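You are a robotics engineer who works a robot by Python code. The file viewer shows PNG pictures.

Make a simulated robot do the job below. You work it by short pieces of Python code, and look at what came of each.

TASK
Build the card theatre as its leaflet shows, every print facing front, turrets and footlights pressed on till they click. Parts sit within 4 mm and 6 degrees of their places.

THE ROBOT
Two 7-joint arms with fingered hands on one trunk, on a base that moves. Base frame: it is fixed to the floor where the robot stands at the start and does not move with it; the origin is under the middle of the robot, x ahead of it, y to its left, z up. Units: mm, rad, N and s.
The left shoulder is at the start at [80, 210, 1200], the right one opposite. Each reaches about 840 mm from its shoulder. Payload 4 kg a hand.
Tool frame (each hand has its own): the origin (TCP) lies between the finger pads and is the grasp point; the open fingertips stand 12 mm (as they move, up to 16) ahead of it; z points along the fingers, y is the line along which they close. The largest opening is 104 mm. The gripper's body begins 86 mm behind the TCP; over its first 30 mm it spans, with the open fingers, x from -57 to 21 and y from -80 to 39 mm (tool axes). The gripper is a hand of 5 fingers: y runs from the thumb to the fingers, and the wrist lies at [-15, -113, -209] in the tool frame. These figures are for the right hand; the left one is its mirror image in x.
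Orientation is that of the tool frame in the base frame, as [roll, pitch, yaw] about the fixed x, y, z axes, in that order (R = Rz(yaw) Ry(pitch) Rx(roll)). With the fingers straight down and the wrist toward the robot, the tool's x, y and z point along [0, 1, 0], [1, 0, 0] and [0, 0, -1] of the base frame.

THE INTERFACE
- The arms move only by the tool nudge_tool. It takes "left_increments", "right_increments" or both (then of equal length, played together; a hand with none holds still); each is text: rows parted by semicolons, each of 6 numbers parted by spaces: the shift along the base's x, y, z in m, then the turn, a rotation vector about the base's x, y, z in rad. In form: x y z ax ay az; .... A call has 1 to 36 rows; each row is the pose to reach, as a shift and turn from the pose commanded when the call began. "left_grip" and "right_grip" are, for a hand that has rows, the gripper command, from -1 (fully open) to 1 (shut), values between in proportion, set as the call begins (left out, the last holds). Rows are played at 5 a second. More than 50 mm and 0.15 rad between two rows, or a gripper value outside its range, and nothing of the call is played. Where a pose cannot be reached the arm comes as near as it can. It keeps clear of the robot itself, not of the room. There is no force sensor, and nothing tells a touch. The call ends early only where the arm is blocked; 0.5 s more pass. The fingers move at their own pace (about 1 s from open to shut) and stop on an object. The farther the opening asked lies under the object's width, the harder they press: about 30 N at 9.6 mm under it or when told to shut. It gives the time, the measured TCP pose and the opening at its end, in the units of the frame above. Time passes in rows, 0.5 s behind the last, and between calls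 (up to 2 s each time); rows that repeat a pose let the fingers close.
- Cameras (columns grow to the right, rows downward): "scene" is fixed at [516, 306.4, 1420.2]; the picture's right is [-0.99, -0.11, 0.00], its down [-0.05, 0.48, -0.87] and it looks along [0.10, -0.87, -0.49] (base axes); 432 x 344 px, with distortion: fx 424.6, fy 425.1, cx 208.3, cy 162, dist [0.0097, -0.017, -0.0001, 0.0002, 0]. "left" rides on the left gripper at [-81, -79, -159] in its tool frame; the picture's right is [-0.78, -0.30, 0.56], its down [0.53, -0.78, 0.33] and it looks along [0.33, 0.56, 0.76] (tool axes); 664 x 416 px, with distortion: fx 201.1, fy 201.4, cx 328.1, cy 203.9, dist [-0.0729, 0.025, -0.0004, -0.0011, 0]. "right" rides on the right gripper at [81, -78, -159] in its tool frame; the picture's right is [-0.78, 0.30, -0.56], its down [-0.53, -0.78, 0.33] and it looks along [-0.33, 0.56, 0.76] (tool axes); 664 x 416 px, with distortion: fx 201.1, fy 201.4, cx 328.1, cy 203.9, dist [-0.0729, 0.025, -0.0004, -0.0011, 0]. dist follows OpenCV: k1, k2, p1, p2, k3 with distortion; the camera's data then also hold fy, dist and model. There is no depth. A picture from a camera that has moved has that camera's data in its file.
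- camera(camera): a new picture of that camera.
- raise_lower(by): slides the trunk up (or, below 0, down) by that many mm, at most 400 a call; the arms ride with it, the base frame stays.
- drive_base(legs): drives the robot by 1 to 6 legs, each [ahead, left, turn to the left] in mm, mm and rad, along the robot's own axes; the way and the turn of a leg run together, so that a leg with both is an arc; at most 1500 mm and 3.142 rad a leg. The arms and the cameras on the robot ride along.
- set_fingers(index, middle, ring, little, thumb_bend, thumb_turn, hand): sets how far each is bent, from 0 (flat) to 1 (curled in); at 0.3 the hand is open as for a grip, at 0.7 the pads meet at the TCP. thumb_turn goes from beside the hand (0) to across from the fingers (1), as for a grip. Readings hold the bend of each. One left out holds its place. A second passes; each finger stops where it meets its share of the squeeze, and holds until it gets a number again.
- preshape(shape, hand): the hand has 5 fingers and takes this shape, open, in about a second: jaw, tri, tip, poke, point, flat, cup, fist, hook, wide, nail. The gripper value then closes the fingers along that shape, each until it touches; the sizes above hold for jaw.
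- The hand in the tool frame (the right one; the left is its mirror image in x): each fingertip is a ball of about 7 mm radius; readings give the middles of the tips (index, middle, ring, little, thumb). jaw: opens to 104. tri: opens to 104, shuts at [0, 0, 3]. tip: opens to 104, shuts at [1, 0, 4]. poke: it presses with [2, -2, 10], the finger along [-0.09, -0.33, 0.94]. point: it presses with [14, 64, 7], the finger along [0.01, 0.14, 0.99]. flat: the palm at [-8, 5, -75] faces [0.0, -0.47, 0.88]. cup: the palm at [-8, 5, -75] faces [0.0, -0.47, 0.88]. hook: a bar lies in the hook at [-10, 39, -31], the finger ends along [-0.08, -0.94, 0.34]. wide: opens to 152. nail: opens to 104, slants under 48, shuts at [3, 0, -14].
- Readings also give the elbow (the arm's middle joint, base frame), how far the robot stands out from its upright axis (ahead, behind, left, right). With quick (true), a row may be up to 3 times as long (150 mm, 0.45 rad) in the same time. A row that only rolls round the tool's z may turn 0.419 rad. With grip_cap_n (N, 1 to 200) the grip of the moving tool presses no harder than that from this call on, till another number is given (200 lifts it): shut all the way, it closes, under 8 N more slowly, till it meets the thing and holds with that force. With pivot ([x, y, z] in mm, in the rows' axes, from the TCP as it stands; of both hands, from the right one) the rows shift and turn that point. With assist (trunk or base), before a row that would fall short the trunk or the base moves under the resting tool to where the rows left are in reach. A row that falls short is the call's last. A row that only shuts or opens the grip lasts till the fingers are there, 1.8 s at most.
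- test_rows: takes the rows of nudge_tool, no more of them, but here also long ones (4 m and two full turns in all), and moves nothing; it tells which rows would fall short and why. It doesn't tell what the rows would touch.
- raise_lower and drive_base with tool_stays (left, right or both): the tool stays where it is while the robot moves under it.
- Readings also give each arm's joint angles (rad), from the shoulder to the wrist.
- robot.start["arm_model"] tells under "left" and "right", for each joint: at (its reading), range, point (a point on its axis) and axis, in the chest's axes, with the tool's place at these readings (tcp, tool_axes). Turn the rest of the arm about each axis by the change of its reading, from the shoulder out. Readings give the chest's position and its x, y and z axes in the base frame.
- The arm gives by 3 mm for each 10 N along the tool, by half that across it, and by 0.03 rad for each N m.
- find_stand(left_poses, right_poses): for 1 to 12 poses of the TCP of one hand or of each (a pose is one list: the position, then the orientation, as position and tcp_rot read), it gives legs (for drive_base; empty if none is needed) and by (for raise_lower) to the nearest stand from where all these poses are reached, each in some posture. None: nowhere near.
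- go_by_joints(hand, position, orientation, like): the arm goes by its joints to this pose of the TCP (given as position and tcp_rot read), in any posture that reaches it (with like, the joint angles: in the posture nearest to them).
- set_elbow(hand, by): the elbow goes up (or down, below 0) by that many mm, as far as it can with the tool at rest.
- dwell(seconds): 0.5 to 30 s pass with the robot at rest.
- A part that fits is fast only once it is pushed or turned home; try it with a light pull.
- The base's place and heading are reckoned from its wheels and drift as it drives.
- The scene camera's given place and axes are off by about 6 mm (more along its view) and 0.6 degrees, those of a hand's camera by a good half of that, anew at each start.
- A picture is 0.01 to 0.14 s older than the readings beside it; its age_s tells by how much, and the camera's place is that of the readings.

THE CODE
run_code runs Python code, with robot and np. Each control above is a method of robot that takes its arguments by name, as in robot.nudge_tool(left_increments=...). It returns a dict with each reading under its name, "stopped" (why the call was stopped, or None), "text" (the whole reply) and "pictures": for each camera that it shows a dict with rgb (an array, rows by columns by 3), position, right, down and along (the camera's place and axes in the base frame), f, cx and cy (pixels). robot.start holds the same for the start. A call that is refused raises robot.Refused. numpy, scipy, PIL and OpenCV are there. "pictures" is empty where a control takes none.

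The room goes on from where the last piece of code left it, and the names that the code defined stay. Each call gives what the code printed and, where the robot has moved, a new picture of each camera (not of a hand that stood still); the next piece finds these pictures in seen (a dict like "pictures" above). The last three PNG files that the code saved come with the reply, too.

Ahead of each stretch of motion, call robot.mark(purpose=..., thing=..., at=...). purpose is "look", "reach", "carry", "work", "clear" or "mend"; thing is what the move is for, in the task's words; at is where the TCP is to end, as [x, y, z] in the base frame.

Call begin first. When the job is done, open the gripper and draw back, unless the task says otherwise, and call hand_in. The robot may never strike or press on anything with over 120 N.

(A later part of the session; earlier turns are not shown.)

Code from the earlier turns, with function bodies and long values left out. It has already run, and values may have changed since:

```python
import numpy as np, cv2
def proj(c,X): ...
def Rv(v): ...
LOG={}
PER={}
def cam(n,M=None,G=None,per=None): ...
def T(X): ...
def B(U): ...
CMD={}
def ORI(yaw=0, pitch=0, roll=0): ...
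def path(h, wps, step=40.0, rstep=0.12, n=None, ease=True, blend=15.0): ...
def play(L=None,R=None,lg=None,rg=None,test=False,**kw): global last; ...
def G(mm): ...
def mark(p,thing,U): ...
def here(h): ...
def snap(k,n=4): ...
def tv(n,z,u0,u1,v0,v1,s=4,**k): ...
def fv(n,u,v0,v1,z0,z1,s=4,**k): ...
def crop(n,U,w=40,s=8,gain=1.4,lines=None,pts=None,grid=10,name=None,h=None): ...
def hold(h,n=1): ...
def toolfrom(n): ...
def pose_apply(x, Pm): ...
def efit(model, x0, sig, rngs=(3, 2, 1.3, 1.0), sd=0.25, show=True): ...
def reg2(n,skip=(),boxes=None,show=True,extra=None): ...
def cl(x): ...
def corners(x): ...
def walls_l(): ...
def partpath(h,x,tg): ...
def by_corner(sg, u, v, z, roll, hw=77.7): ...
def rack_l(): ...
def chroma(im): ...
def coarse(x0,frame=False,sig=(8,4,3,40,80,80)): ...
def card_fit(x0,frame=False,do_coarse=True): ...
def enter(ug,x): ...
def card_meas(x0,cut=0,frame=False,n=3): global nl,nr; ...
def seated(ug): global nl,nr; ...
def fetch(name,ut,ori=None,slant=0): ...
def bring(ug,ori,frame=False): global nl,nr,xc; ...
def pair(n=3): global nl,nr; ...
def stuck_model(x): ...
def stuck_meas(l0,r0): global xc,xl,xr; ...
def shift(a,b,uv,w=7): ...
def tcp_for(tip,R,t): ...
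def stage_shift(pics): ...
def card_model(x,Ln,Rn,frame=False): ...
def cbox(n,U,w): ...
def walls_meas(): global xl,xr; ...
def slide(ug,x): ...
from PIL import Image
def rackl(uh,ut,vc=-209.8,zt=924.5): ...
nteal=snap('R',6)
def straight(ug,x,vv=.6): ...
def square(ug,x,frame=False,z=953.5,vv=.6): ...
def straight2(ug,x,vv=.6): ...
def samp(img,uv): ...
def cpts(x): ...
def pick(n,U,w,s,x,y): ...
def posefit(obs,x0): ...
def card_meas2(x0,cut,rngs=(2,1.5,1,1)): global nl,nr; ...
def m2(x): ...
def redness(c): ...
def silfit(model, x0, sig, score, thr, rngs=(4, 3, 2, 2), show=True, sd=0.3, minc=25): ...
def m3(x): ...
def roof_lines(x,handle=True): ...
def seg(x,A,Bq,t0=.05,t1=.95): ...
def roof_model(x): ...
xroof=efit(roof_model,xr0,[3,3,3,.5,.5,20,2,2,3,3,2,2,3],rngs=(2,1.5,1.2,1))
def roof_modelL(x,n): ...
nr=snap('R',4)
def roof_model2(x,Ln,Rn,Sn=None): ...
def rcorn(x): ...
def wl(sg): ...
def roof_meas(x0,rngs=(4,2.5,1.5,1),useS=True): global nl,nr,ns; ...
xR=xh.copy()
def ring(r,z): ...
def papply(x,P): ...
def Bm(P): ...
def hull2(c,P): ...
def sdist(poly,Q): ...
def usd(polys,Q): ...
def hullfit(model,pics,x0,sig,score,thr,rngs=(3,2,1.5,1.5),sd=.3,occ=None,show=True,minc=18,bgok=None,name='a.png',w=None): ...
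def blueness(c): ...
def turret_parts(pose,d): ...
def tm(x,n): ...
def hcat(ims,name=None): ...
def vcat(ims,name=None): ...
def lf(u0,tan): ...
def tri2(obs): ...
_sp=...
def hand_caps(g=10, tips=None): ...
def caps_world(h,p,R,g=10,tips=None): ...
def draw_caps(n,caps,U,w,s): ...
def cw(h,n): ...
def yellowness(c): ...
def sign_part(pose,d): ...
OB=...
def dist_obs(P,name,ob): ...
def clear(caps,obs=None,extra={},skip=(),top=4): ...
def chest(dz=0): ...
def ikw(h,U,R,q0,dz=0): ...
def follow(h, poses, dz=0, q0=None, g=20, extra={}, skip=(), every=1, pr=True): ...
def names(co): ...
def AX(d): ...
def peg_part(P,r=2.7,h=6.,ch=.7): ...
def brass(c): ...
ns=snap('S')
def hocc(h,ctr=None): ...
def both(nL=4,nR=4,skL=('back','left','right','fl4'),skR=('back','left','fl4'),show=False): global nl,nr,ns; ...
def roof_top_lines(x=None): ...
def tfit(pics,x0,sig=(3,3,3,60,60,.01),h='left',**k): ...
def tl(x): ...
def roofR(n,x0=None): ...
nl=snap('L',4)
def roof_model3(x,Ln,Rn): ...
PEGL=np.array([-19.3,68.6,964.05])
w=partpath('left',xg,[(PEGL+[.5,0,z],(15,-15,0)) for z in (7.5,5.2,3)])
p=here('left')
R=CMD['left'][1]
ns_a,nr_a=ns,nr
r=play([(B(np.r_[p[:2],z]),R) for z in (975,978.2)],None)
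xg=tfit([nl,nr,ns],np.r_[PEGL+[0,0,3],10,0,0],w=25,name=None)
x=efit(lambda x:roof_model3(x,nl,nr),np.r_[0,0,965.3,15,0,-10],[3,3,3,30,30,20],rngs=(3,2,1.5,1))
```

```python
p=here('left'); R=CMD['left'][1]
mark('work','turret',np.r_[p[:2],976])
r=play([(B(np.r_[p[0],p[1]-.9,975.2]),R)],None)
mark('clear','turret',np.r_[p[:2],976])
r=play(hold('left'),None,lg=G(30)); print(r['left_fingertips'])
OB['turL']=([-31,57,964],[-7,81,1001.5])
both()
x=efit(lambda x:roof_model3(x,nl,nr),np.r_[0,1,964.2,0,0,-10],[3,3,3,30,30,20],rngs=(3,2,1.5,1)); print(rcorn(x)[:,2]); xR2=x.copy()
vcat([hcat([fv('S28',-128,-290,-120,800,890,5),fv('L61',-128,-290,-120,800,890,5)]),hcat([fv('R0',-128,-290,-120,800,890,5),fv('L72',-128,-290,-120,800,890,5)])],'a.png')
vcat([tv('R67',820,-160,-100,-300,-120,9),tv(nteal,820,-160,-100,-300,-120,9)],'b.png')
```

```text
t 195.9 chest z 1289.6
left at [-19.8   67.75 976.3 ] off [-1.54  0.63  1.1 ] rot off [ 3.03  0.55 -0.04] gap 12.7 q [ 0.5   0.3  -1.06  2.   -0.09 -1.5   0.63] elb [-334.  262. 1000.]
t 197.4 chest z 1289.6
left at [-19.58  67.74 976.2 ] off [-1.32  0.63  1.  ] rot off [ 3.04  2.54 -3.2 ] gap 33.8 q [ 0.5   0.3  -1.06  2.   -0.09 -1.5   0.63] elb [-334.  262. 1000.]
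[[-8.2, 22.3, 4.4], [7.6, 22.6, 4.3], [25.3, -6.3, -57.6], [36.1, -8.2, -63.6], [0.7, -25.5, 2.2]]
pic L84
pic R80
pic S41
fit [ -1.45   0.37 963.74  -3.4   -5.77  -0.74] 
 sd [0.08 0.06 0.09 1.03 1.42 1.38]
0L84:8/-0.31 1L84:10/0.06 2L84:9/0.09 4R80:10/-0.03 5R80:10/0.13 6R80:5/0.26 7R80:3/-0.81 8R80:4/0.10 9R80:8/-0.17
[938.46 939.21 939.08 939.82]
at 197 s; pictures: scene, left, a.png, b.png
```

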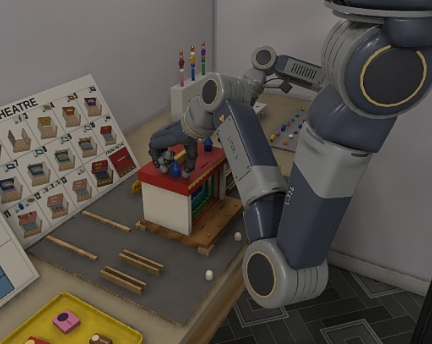

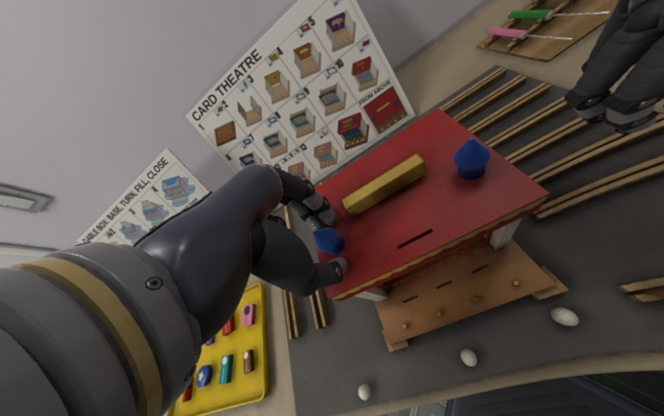

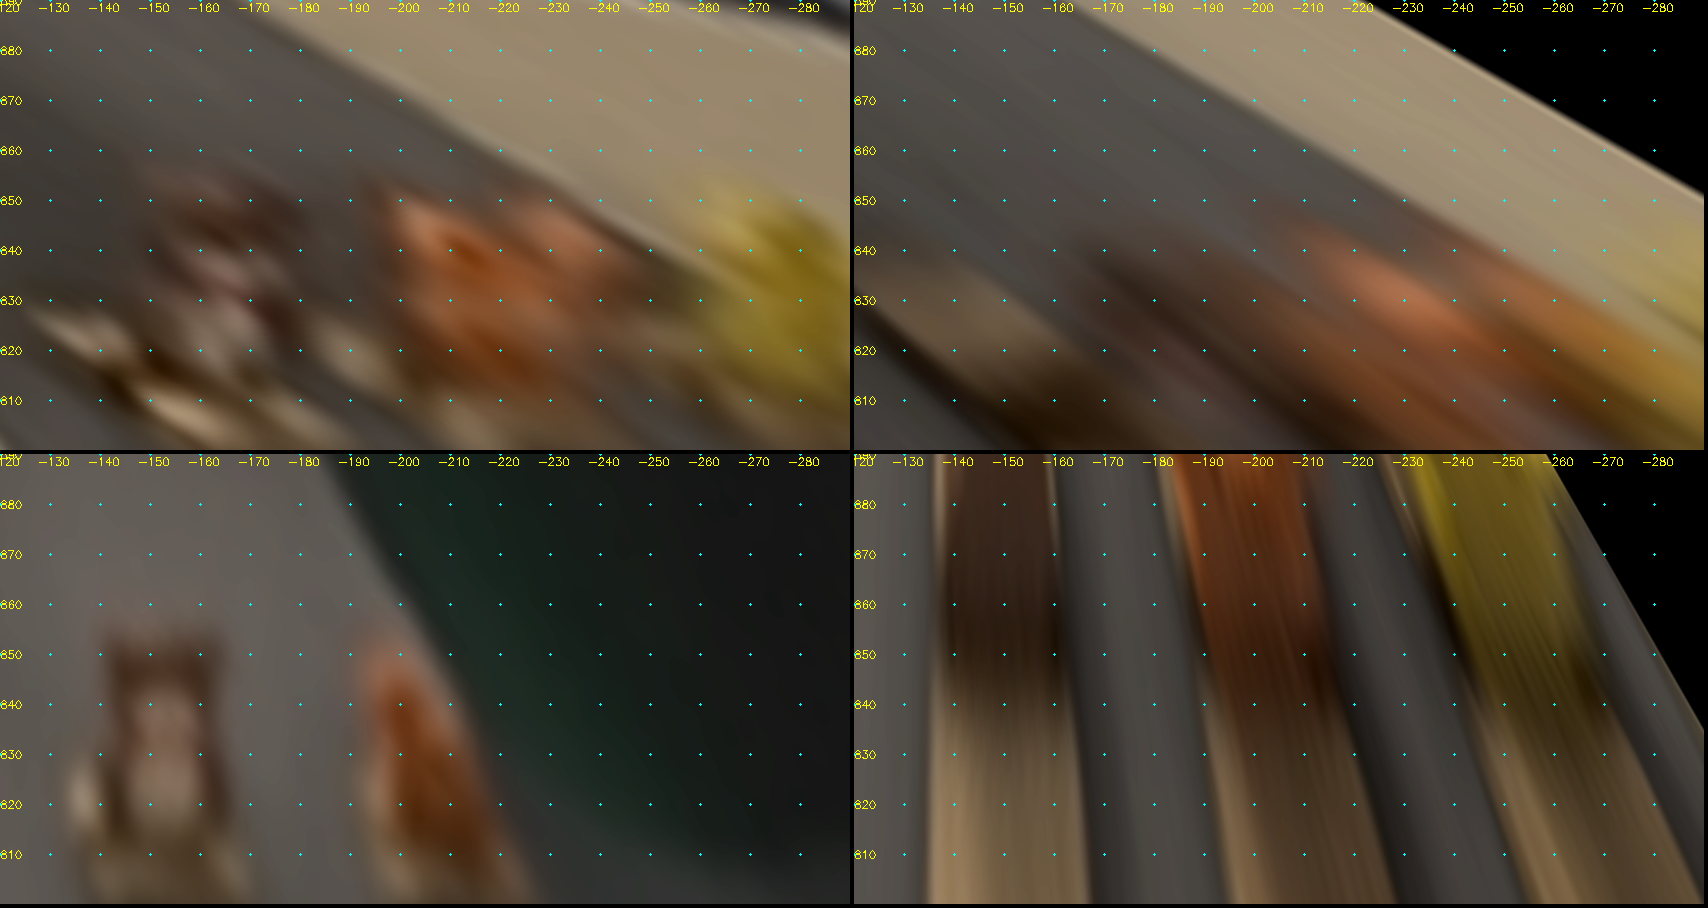

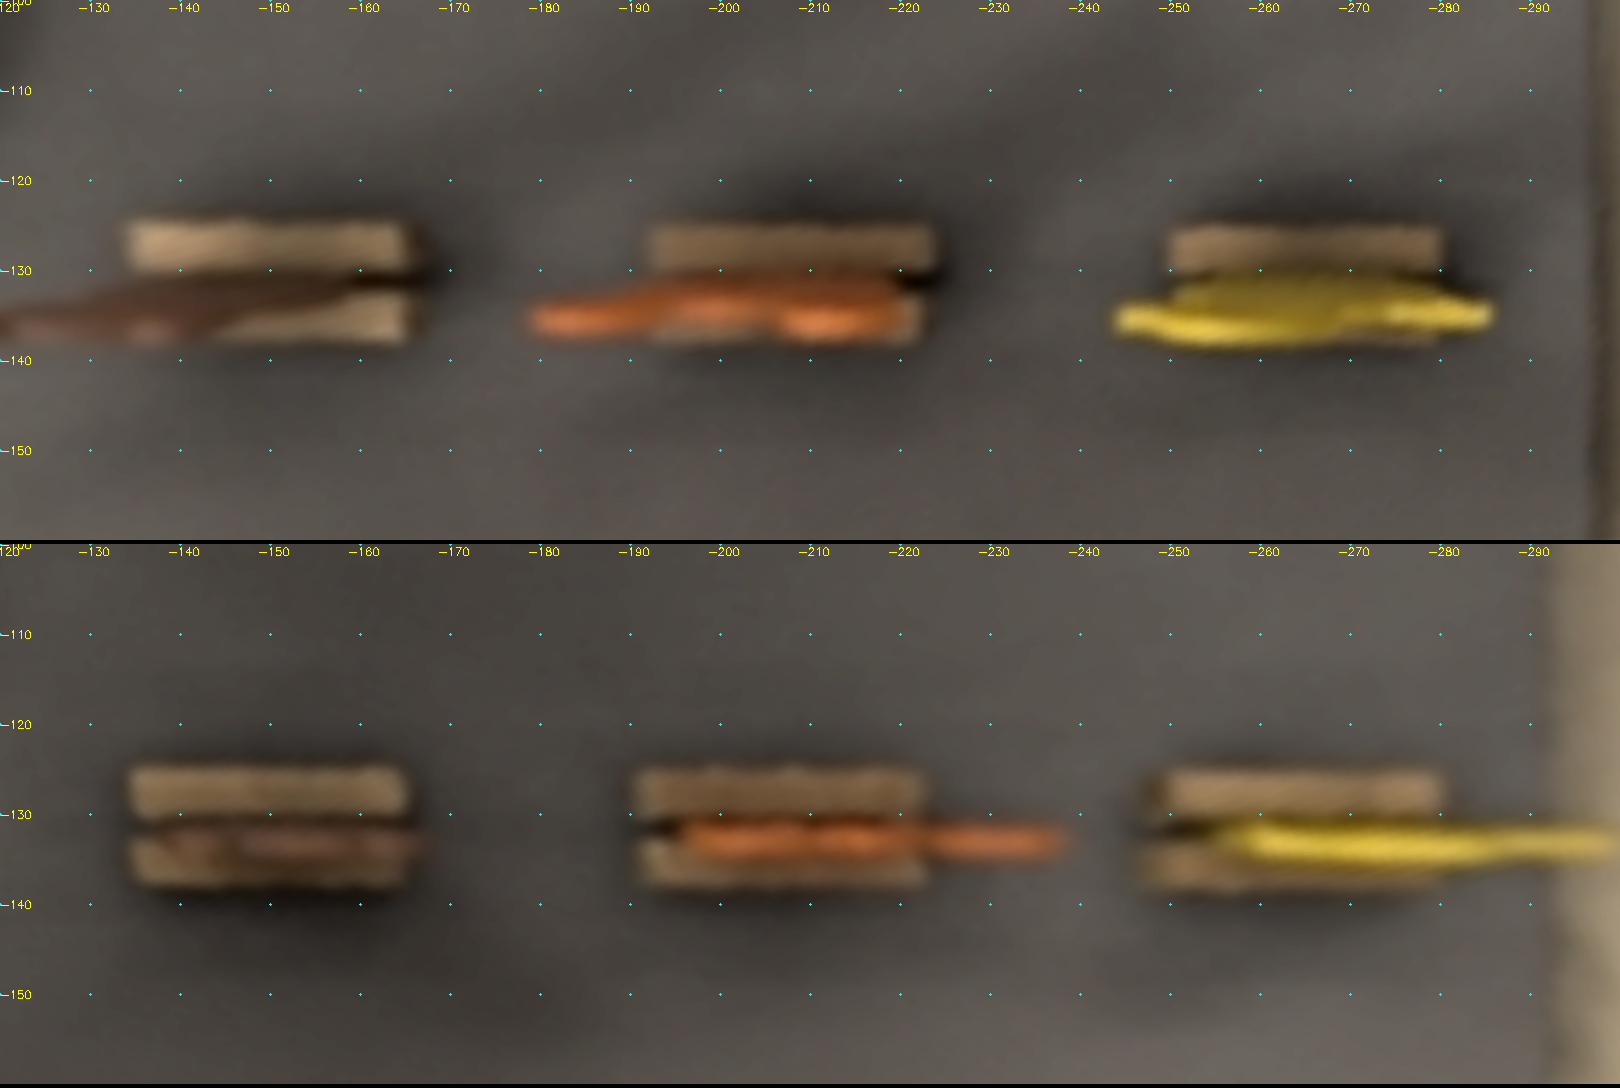

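```python
pl_=here('left'); pr_=here('right'); oR=np.array([-.8,1.5,2.2]); RS=ORI(0,-5); SG=np.array([162.2,-30.6])
Lw=[(pl_+[0,2,30],None),(pl_+[-2,50,38],ORI(-15)),([-25,180,985],ORI(-58)),([-25,192,945],ORI(-70))]
Rw=[(pr_+[60,5,45],ORI(55)),([140,-140,965],ORI(22,-3)),(np.r_[SG[0],-45,935]-oR,RS),(np.r_[SG,900]-oR,None),(np.r_[SG,868]-oR,None)]
n=max(len(path('left',Lw,step=38)),len(path('right',Rw,step=38)))
Lp=path('left',Lw,n=n); Rp=path('right',Rw,n=n); print(n)
follow('right',Rp+[(B(np.r_[SG,841]),RS)],g=14,every=2); follow('left',Lp,g=30,every=3,skip=('turL',))
r=play(Lp+Lp[-1:],Rp+[(B(np.r_[SG,840]),RS)],test=True)
```

```text
14
0 [  -7. -214.  915.] err 0.0 [ 1.14  0.86 -1.43  1.5   1.37 -1.23 -0.95] elb [-320. -422. 1093.] [(78.4, 'roof', 'i2'), (83.3, 'wallR', 'i2'), (83.4, 'body', 'i2')]
2 [  44. -207.  951.] err 0.0 [ 1.01  0.94 -1.33  1.47  1.28 -1.17 -0.65] elb [-284. -421. 1108.] [(75.5, 'roof', 'i2'), (83.8, 'wallR', 'i2'), (83.9, 'body', 'i2')]
4 [  84. -179.  957.] err 0.0 [ 0.84  0.96 -1.28  1.42  1.09 -1.12 -0.3 ] elb [-249. -402. 1113.] [(63.5, 'roof', 'i2'), (71.4, 'wallR', 'i1'), (71.5, 'body', 'i1')]
6 [ 123. -152.  962.] err 0.0 [ 0.66  1.01 -1.25  1.32  0.92 -1.1   0.06] elb [-209. -377. 1126.] [(72.4, 'roof', 't2'), (80.9, 'wallR', 'i1'), (81.0, 'body', 'i1')]
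8 [ 148. -108.  954.] err 0.0 [ 0.45  1.03 -1.22  1.21  0.72 -1.13  0.42] elb [-175. -337. 1131.] [(56.1, 'roof', 't2'), (65.2, 'body', 't2'), (65.2, 'wallR', 't2')]
10 [162. -53. 935.] err 0.0 [ 0.2   1.04 -1.17  1.03  0.55 -1.17  0.76] elb [-150. -278. 1132.] [(61.4, 'roof', 't2'), (68.8, 'body', 't2'), (71.1, 'wallR', 't2')]
12 [163. -32. 879.] err 0.0 [ 0.04  0.91 -0.94  0.87  0.33 -1.08  0.72] elb [-168. -234. 1096.] [(42.6, 'roof', 'neck'), (54.4, 'body', 'thenar'), (55.5, 'mat', 'i1')]
14 [162. -31. 841.] err 0.0 [-0.06  0.83 -0.74  0.76  0.19 -0.99  0.66] elb [-184. -210. 1077.] [(17.4, 'mat', 'i1'), (19.3, 'roof', 'neck'), (22.8, 'turR', 'fore')]
0 [-18.  68. 993.] err 0.0 [-0.08  0.23 -0.38  2.01 -0.18 -1.53  0.46] elb [-345.  214.  993.] [(13.5, 'handle', 'i1'), (17.1, 'roof', 't1'), (31.1, 'body', 't1')]
3 [ -20.  116. 1013.] err 0.0 [-1.2   0.77  1.33  2.03 -0.42 -1.57 -0.69] elb [-341.   12. 1071.] [(39.2, 'roof', 'i1'), (54.1, 'body', 'i1'), (54.1, 'wallL', 'i1')]
6 [ -22.  143. 1001.] err 0.0 [-0.99  1.39  1.77  1.97 -0.67 -1.5  -1.65] elb [-250.  -46. 1238.] [(39.2, 'roof', 'i1'), (53.3, 'wallL', 'i1'), (53.4, 'body', 'i1')]
9 [-24. 170. 989.] err 0.0 [-0.74  1.48  1.85  1.84 -0.84 -1.64 -2.09] elb [-188.   -5. 1269.] [(47.5, 'roof', 'i1'), (60.5, 'body', 'i1'), (60.5, 'wallL', 'i1')]
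12 [-25. 190. 952.] err 0.0 [-0.57  1.44  1.92  1.66 -0.94 -1.7  -2.37] elb [-156.   34. 1257.] [(52.2, 'roof', 'i2'), (59.9, 'wallL', 'i2'), (60.0, 'body', 'i2')]
13 [-25. 192. 945.] err 0.0 [-0.56  1.42  1.93  1.63 -0.95 -1.7  -2.4 ] elb [-153.   39. 1252.] [(52.8, 'roof', 'i2'), (60.6, 'wallL', 'i2'), (60.7, 'body', 'i2')]
every row is in reach
left fingertips at the last pose, as now bent (base frame): [[694.0, -368.0, 942.0], [710.0, -370.0, 942.0], [729.0, -342.0, 1004.0], [740.0, -342.0, 1010.0], [705.0, -321.0, 944.0]]
right fingertips at the last pose, as now bent (base frame): [[796.0, -622.0, 837.0], [789.0, -639.0, 837.0], [771.0, -648.0, 897.0], [765.0, -658.0, 904.0], [772.0, -621.0, 840.0]]
at 197 s; pictures: scene
```

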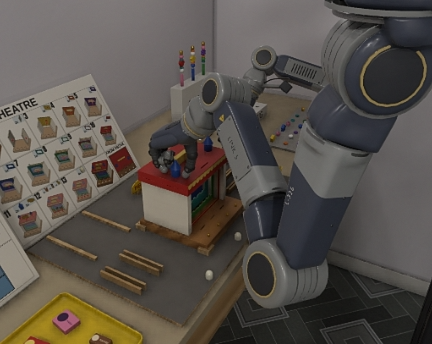

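```python
mark('reach','sign',np.r_[SG,842])
r=play(Lp,Rp,rg=G(16)); print(r['right_fingertips'])
nl=snap('L',4); nr=snap('R',4); ns=snap('S'); PER[nl]=np.zeros(6); PER[nr]=np.zeros(6); nsg=nr
reg2(nl,skip=('back','right','fl4'))
def sfit(pics,x0,sig,d=None,h='right',**k):
    return hullfit(lambda x,n:sign_part(x[:6],SD if d is None else d),pics,x0[:6],sig,yellowness,.33,occ=hocc(h),bgok=lambda c:yellowness(c)<.25,**k)
SD=np.array([34.7,20,28.5,.7])
xs=sfit([nr],[162.2,-30.6,821,0,0,0],[3,3,.7,5,60,20],w=55)
Image.fromarray(LOG[nl]['rgb']).resize((1328,832),Image.BICUBIC).save('b.png')
```

```text
t 201.3 chest z 1287.9
left at [-25.8  193.68 945.6 ] off [-0.8   1.68  0.6 ] rot off [-4.66 -0.64  2.72] gap 31.7 q [ 0.95  0.55 -0.94  1.64  1.05 -1.62 -1.  ] elb [-322.  340. 1027.]
right at [162.59 -30.79 867.8 ] off [-0.41  1.31  2.  ] rot off [-2.    3.32  1.98] gap 15.4 q [ 0.04  0.9  -0.98  0.86  0.34 -1.06  0.75] elb [-167. -233. 1093.]
[[8.8, 14.8, 3.7], [-9.5, 15.5, 4.5], [-24.6, -7.4, -55.1], [-35.3, -9.7, -61.4], [0.0, -16.9, 3.2]]
pic L85
pic R81
pic S42
L85 per [ 0.53 -1.09 -0.28  2.87  1.85 -0.88] fl1:2/0.5 fl2:2/0.4 fl3:2/0.1 peg1:2/0.3 peg2:2/0.2 peg3:2/0.4 peg4:2/0.2 front:8/0.9 left:5/0.5 fs-1:2/0.1 fe-1-1:1/0.3 fe-11:1/0.0 fs0:2/0.2 fe0-1:1/0.1 fe01:1/0.0 fs1:2/0.1 fe1-1:1/0.0 fe11:1/0.2
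fit [163.72 -29.3  821.01   0.67 -23.99  -4.1 ] 
 sd [ 0.4   0.37  0.7   5.04 11.14  6.92]
R81:27/-0.02/0.21
at 201 s; pictures: scene, right, left, a.png, b.png
```

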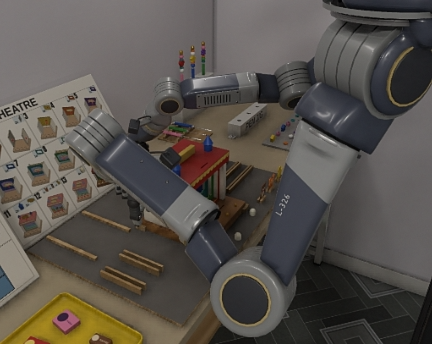

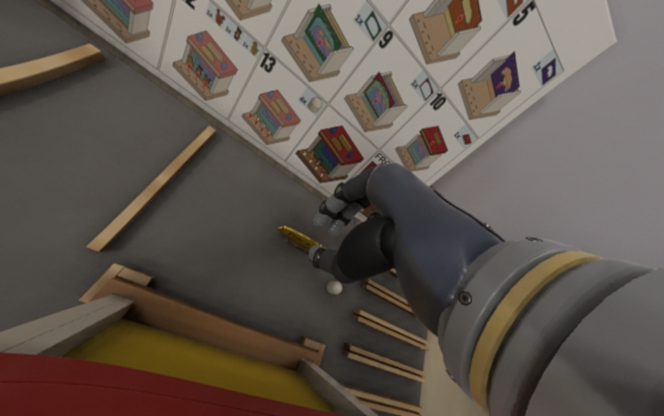

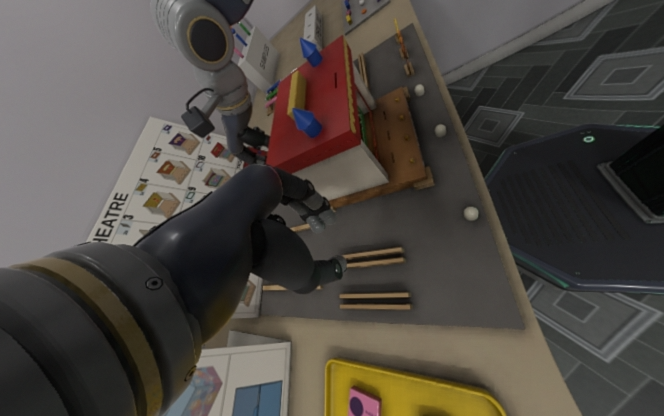

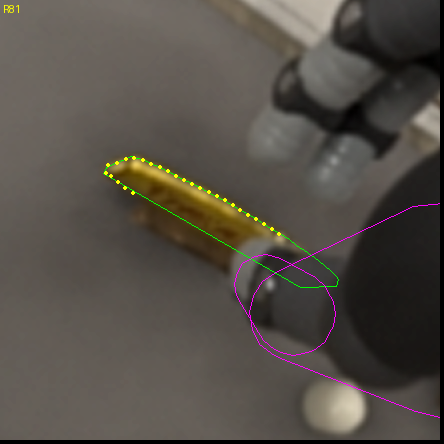

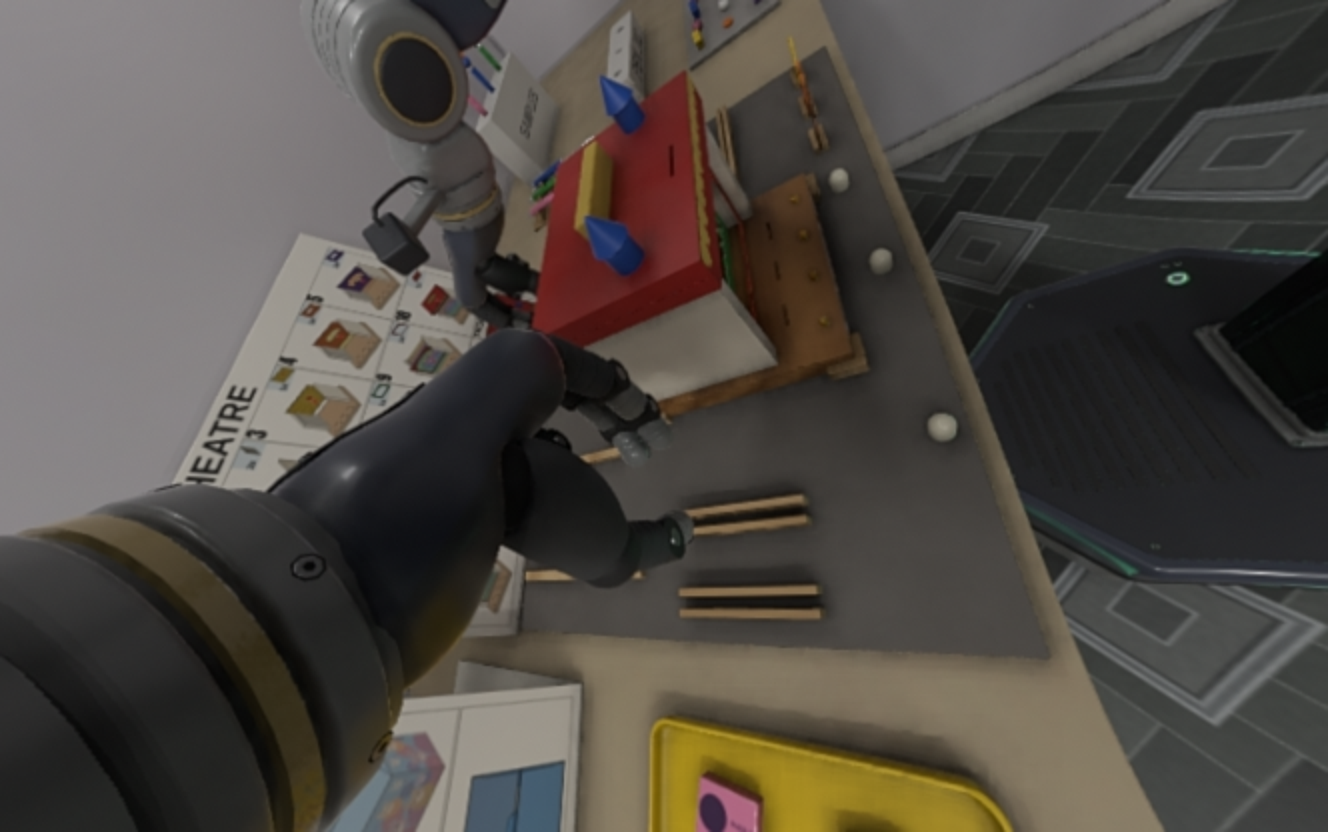

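```python
p=here('right'); pe=p+[.7,1.0,0]; pe[2]=841
w=path('right',[(np.r_[pe[:2],857],None),(pe,None)],step=14)
mark('reach','sign',pe)
r=play(None,w)
r=play(None,hold('right'),rg=1); print(r['right_fingertips'])
nr=snap('R',4); PER[nr]=np.zeros(6)
xs=sfit([nr],[163,-29.3,821,0,30,0],[3,3,.7,15,60,30],w=55)
```

```text
t 202.4 chest z 1287.9
right at [164.2  -29.73 842.  ] off [0.5  1.37 1.  ] rot off [-2.    3.32  1.98] gap 15.4 q [ 0.01  0.89 -0.98  0.78  0.33 -0.99  0.76] elb [-168. -229. 1090.]
t 203.5 chest z 1287.9
right at [164.24 -29.83 842.2 ] off [0.54 1.27 1.2 ] rot off [-2.    3.32  1.98] gap 0.0 q [ 0.01  0.89 -0.98  0.78  0.33 -0.99  0.76] elb [-168. -229. 1090.]
[[9.4, 6.1, 4.3], [-8.7, 5.7, 4.1], [-25.4, -7.0, -55.9], [-35.7, -9.0, -63.3], [0.1, -8.4, 2.9]]
pic R82
fit [164.63 -29.57 821.05  19.75  29.18 -15.  ] 
 sd [ 0.43  0.53  0.7  26.33  9.39 12.53]
R82:25/0.03/0.33
at 204 s; pictures: scene, right, a.png
```

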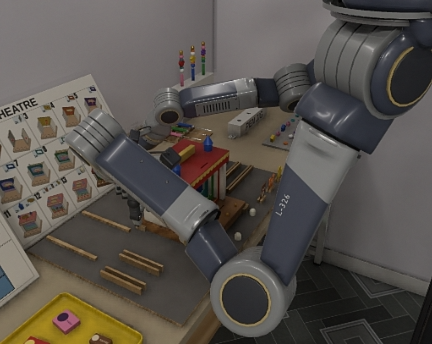

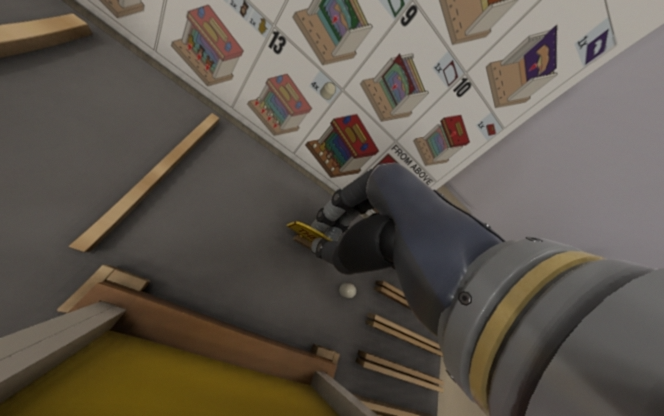

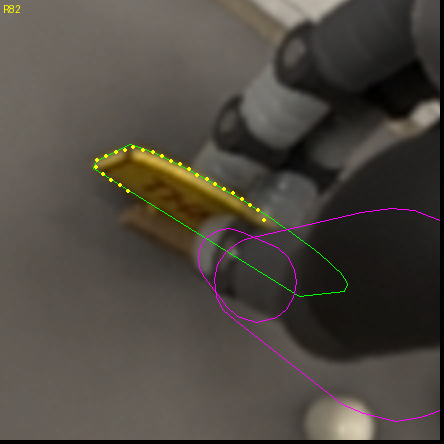

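```python
p=here('right'); pe=np.array([-51.5,-0.7,999.5])
w=path('right',[(p+[0,0,28],None),([160,-26,1000],None),([110,-9,1033],ORI(0,-2)),([-30,-1,1031],ORI(.5,3.5)),(pe+[0,0,9],None),(pe,None)],step=38)
mark('carry','sign',pe)
r=play(None,w); print(r['right_fingertips'])
PER[nr]=PER['R26'].copy()
both(skL=('back','right','fl4'),skR=('back','right','fl4'),show=True)
xR=np.r_[-.8,.4,964.05,0,0,-5]
hcat([crop(nl,[-50,0,975],40,11,lines=roof_top_lines()[-5:-4],grid=0),crop(nr,[-50,0,975],50,9,lines=roof_top_lines()[-5:-4],grid=0)],'a.png')
```

```text
t 206.8 chest z 1289.7
right at [ -54.7     0.07 1001.3 ] off [-3.2   0.77  1.8 ] rot off [-4.04  4.46 -0.75] gap 0.0 q [ 0.23  0.67 -1.26  1.96  0.02 -1.81  1.08] elb [-224. -269. 1049.]
[[9.4, 6.1, 4.3], [-8.9, 4.8, 3.2], [-24.6, -4.9, -65.2], [-37.5, -4.8, -70.8], [0.1, -7.3, 2.4]]
pic L86
pic R83
pic S43
L86 per [ 0.45 -1.09 -0.32  3.26  1.76 -0.66] fl1:2/0.5 fl2:2/0.4 fl3:2/0.2 peg1:2/0.2 peg2:2/0.4 peg3:2/0.4 peg4:2/0.2 front:8/0.9 left:6/0.3 fs-1:2/0.2 fe-1-1:1/0.1 fe-11:1/0.2 fs0:2/0.2 fe0-1:1/0.1 fe01:1/0.0 fs1:2/0.0 fe1-1:1/0.0 fe11:1/0.1
R83 per [ 0.24  1.07  0.55 -2.06  0.91 -1.53] fl1:2/0.5 fl2:2/0.2 fl3:2/0.3 peg1:2/0.2 peg2:2/0.3 peg3:2/0.2 peg4:2/0.4 front:4/0.4 left:3/0.3 fs-1:2/0.0 fe-1-1:1/0.4 fe-11:1/0.2 fs0:2/0.1 fe0-1:1/0.2 fe01:1/0.0 fs1:2/0.1 fe1-1:1/0.8 fe11:1/0.1
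at 207 s; pictures: scene, right, a.png
```

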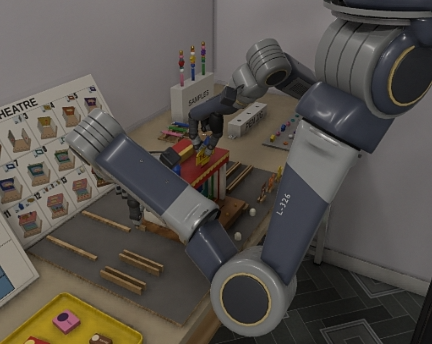

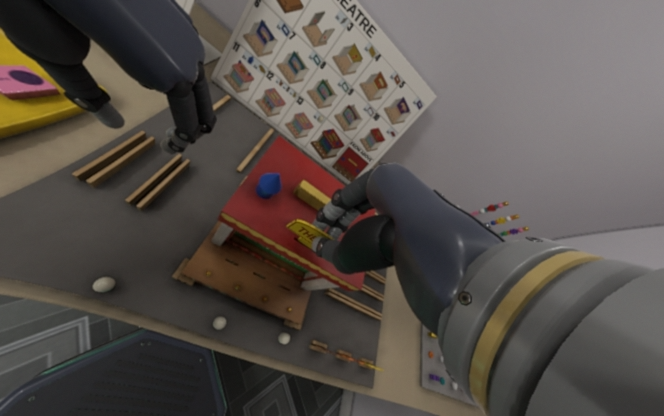

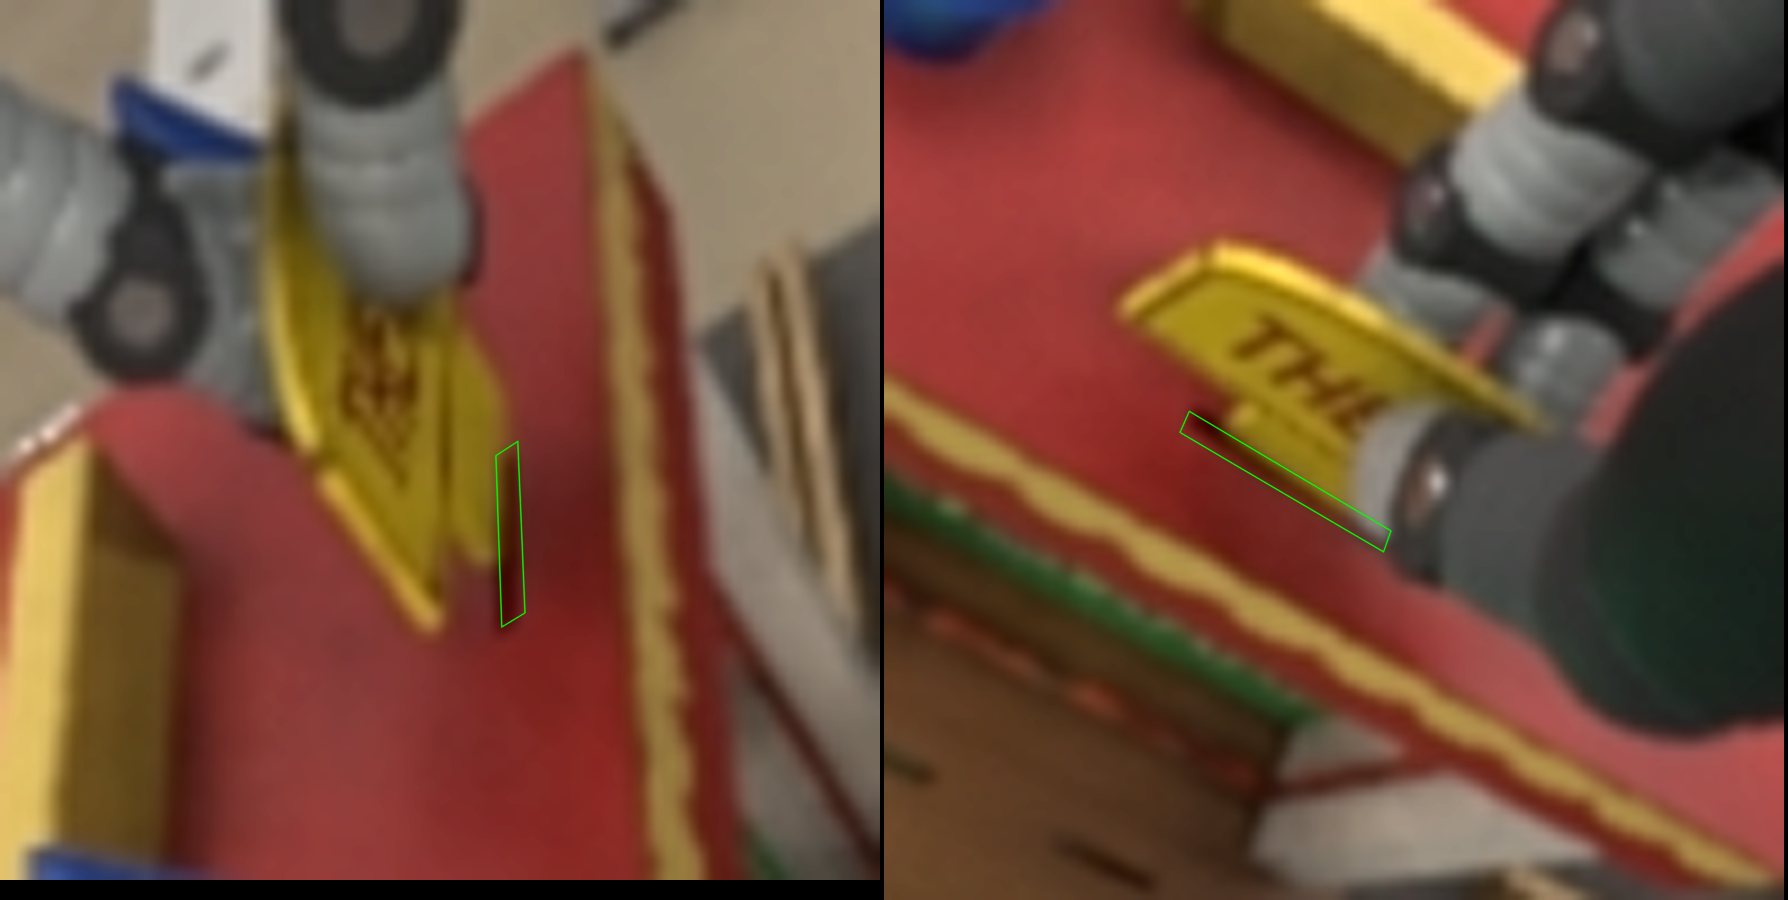

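```python
def sign_parts(pose,d):
    P=sign_part(pose,d[:4]); tw,th=d[4:6]
    return P+[papply(pose,[[s,t*tw,z] for s in(-1,1) for t in(-1,1) for z in(1,-th)])]
def yel2(c): return (c[...,1]-c[...,2])/(c[...,0]*.5+c[...,1]*.5+15.)
def hocc2(h,ctr,idxR=(10,11),idxL=(10,11)):
    def f(n):
        caps,p=cw(h,n); idx=idxR if n[0]=='R' else idxL
        return [np.r_[a+_sp*r1,b+_sp*r2] for a,b,r1,r2 in [caps[i] for i in idx]]
    return f
def sfit2(pics,x0,sig,free=None,**k):
    d0=np.r_[SD,TAB]; sg=np.full(6,.01) if free is None else np.array(free)
    return hullfit(lambda x,n:sign_parts(x[:6],x[6:]),pics,np.r_[x0[:6],d0],np.r_[sig,sg],yel2,.38,occ=hocc2('right',None),bgok=lambda c:yel2(c)<.25,**k)
TAB=np.array([14.7,9.5])
xs=sfit2([nl,nr],[-52.5,1,980,0,0,0],[3,3,3,50,80,50],free=[.5,1,1,.15,1,1.5],rngs=(4,3,2,1.5),w=28)
def slotfit(pics,x0,z,hl,hw=1.5,name=None,ends=None):
    # dark slot on a plain surface: line centre by edge_search-like minima
    ob=[]
    for n in pics:
        c=cam(n); img=LOG[n]['rgb']
        for t in np.linspace(-.75,.75,12):
            P=np.array([x0[0]-np.sin(x0[2]/1000)*t*hl,x0[1]+t*hl,z]); s=np.arange(-5,5.01,.2)
            pr=samp(img,proj(c,Bm(P+s[:,None]*[1,0,0]))); g=pr.sum(1); base=np.linspace(g[:5].mean(),g[-5:].mean(),len(s)); d=np.maximum(base-g-.15*(base-g).max(),0)
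            if abs(g[:5].mean()-g[-5:].mean())<.25*base.mean() and (base-g).max()>.15*base.mean() and (g-base).max()<.12*base.mean(): ob.append((n,t*hl,P[0]+(d*s).sum()/d.sum()))
    out={}
    for n in pics:
        o=np.array([q[1:] for q in ob if q[0]==n])
        if len(o)>2: f=np.polyfit(o[:,0],o[:,1],1); out[n]=(len(o),round(f[1],2),round(-f[0]*1000,1),round(o[:,1].mean(),2))
    return out
print(slotfit([nl,nr,'L85','L84','R80'],[-50.8,.6,-5],964.05,15.5))
vcat([hcat([tv(n,964.05,-62,-38,-28,28,14) for n in (nl,nr)]),hcat([tv(n,964.05,-62,-38,-28,28,14) for n in ('L85','L84')])],'b.png')
```

```text
fit [-51.76  -1.61 978.46  36.21   3.46 -58.77  35.42  19.45  28.49   0.42  14.6    9.19] 
 sd [ 0.22  0.63  0.47 15.94 13.86 10.38  0.77  0.76  0.49  0.08  0.47  0.37]
L86:49/-0.00/0.23 R83:41/0.01/0.47
{'L86': (4, np.float64(-50.54), np.float64(-55.5), np.float64(-50.07)), 'L85': (12, np.float64(-50.23), np.float64(-5.0), np.float64(-50.23)), 'L84': (12, np.float64(-50.87), np.float64(-3.9), np.float64(-50.87)), 'R80': (12, np.float64(-51.1), np.float64(-5.0), np.float64(-51.1))}
at 207 s; pictures: a.png, b.png
```

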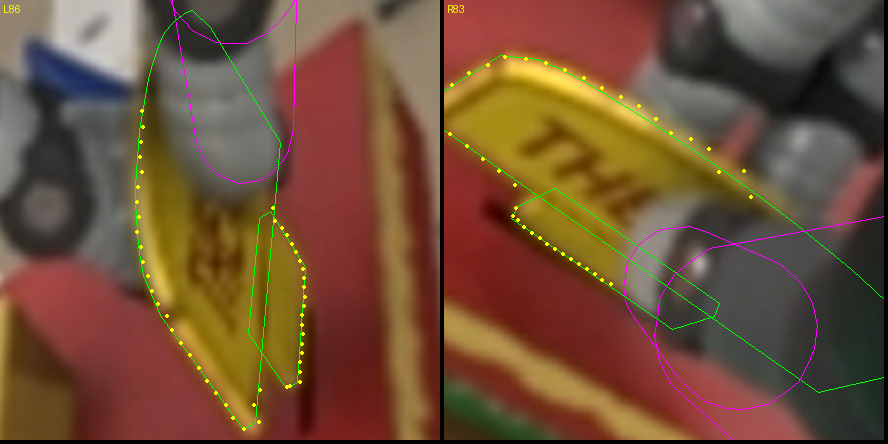

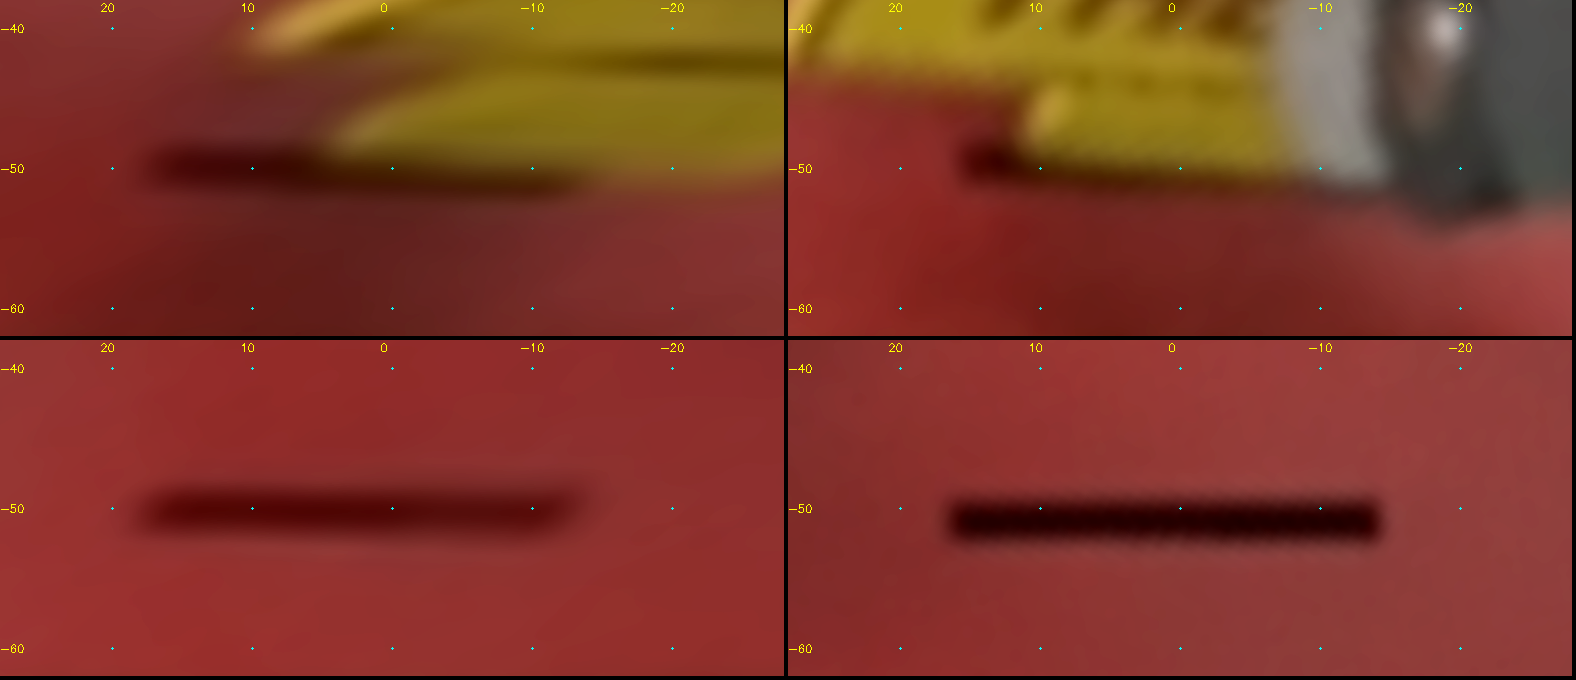

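```python
SD=np.array([35,19.7,28.5,.45]); TAB=np.array([14.7,9.3])
SL=np.array([-49.5,-.15,962.9])
def tabc(x,tab=None):
    tab=TAB if tab is None else tab
    return papply(x,[[0,tab[0],-tab[1]],[0,-tab[0],-tab[1]]])
def by_tab(sg,P,rot,tab=None):
    tab=TAB if tab is None else tab
    return (np.array(P,float)-Rv(np.array(rot,float)/1000)@[0,sg*tab[0],-tab[1]],rot)
xs[3]=28
w=partpath('right',xs,[by_tab(-1,SL+[0,-13,2.3],(80,0,-5))])
mark('carry','sign',T(w[-1][0]))
r=play(None,w); print(r['right_fingertips'])
both(skL=('back','right','fl4'),skR=('back','right','fl4'))
x0=np.r_[by_tab(-1,SL+[0,-13,2.3],(80,0,-5))[0],80,0,-5]
xs=sfit2([nl,nr],x0,[3,3,3,30,60,40],rngs=(3,2,1.5),w=30); print(tabc(xs)-SL)
vcat([hcat([tv(n,962.9,-62,-38,-28,28,14) for n in (nl,nr)])],'b.png')
```

```text
t 207.4 chest z 1289.7
right at [-52.21   1.85 999.  ] off [-2.86  1.53  2.28] rot off [1.27 0.16 0.46] gap 0.0 q [ 0.32  0.62 -1.29  1.99  0.04 -1.7   1.03] elb [-240. -282. 1043.]
[[9.4, 6.1, 4.3], [-8.9, 4.8, 3.2], [-24.6, -4.9, -65.2], [-37.5, -4.8, -70.8], [0.1, -7.3, 2.4]]
pic L87
pic R84
pic S44
fit [-50.37   1.1  977.14  81.51   6.33  -0.27  35.    19.7   28.5    0.45  14.7    9.3 ] 
 sd [0.15 0.23 0.25 7.86 5.59 4.6  0.01 0.01 0.01 0.01 0.01 0.01]
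L87:49/-0.03/0.33 R84:39/-0.01/0.42
[[ -0.92  16.66   6.16]
 [ -0.94 -12.64   3.77]]
at 207 s; pictures: scene, right, a.png, b.png
```

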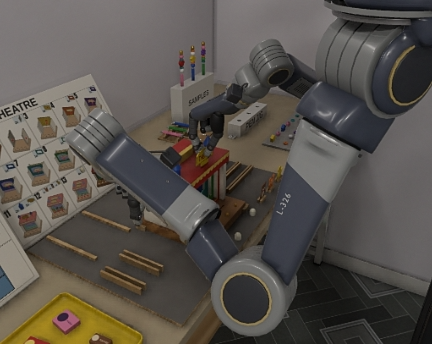

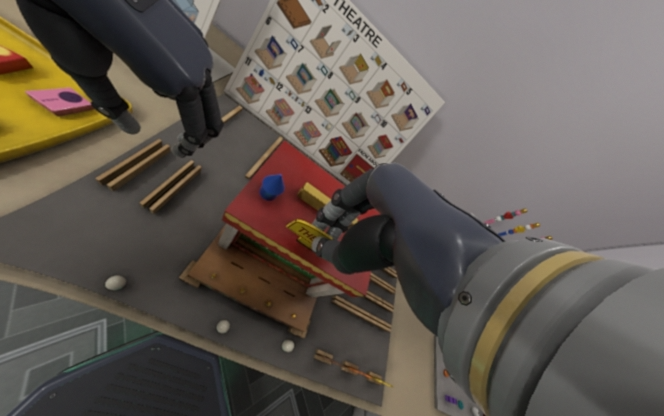

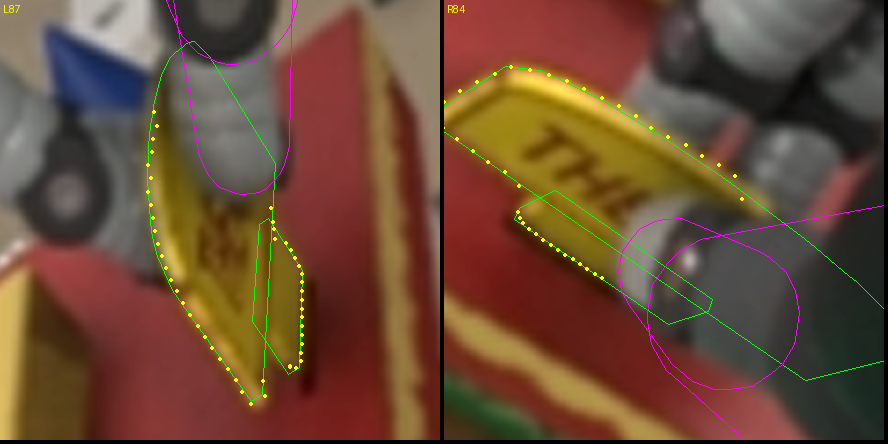

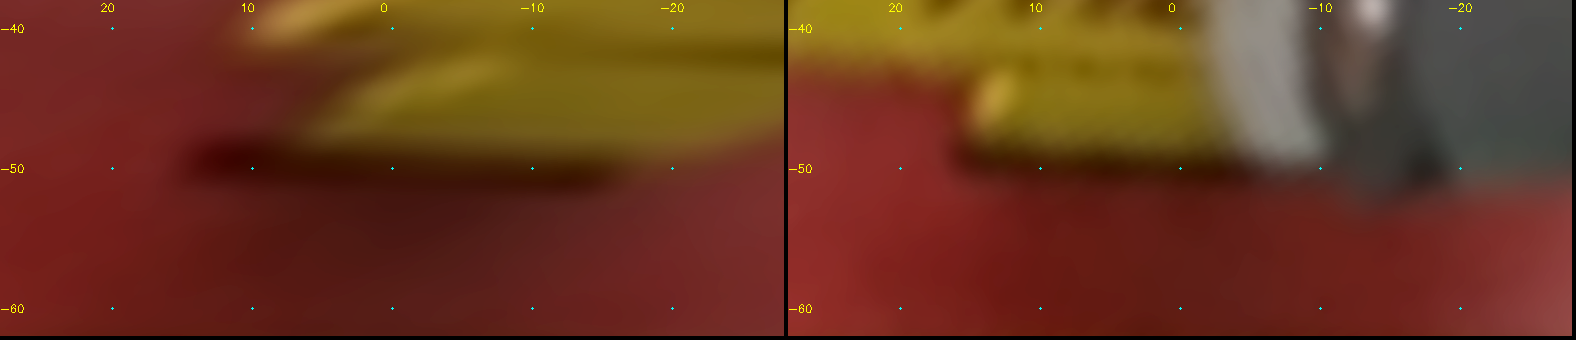

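```python
w=partpath('right',xs,[by_tab(-1,SL+[-.4,-13,z],(80,3,-3)) for z in (1.2,-1.6)])
mark('carry','sign',T(w[-1][0]))
r=play(None,w); print(r['right_fingertips'])
both(skL=('back','right','fl4'),skR=('back','right','fl4'))
x0=np.r_[by_tab(-1,SL+[0,-13,-1],(80,0,-5))[0],80,0,-5]
xs=sfit2([nl,nr],x0,[3,3,3,30,60,40],rngs=(3,2,1.5),w=30); print(tabc(xs)-SL)
hcat([crop(nl,[-50,0,970],22,20,grid=0),crop(nr,[-50,0,970],28,16,grid=0)],'b.png')
```

```text
t 208.2 chest z 1290.2
right at [-51.55   1.6  994.4 ] off [-2.68  1.58  3.07] rot off [-0.9  -1.86  3.07] gap 0.0 q [ 0.34  0.62 -1.32  1.98  0.03 -1.68  1.04] elb [-239. -286. 1046.]
[[9.4, 6.1, 4.3], [-8.9, 4.8, 3.2], [-24.6, -4.9, -65.2], [-37.5, -4.8, -70.8], [0.1, -7.3, 2.4]]
pic L88
pic R85
pic S45
fit [-49.9    3.15 973.05 118.31  50.27  -7.6   35.    19.7   28.5    0.45  14.7    9.3 ] 
 sd [0.15 0.23 0.27 7.91 5.74 5.29 0.01 0.01 0.01 0.01 0.01 0.01]
L88:47/-0.16/0.37 R85:41/0.14/0.41
[[ -0.71  19.     2.66]
 [ -1.02 -10.19  -0.8 ]]
at 208 s; pictures: scene, right, a.png, b.png
```

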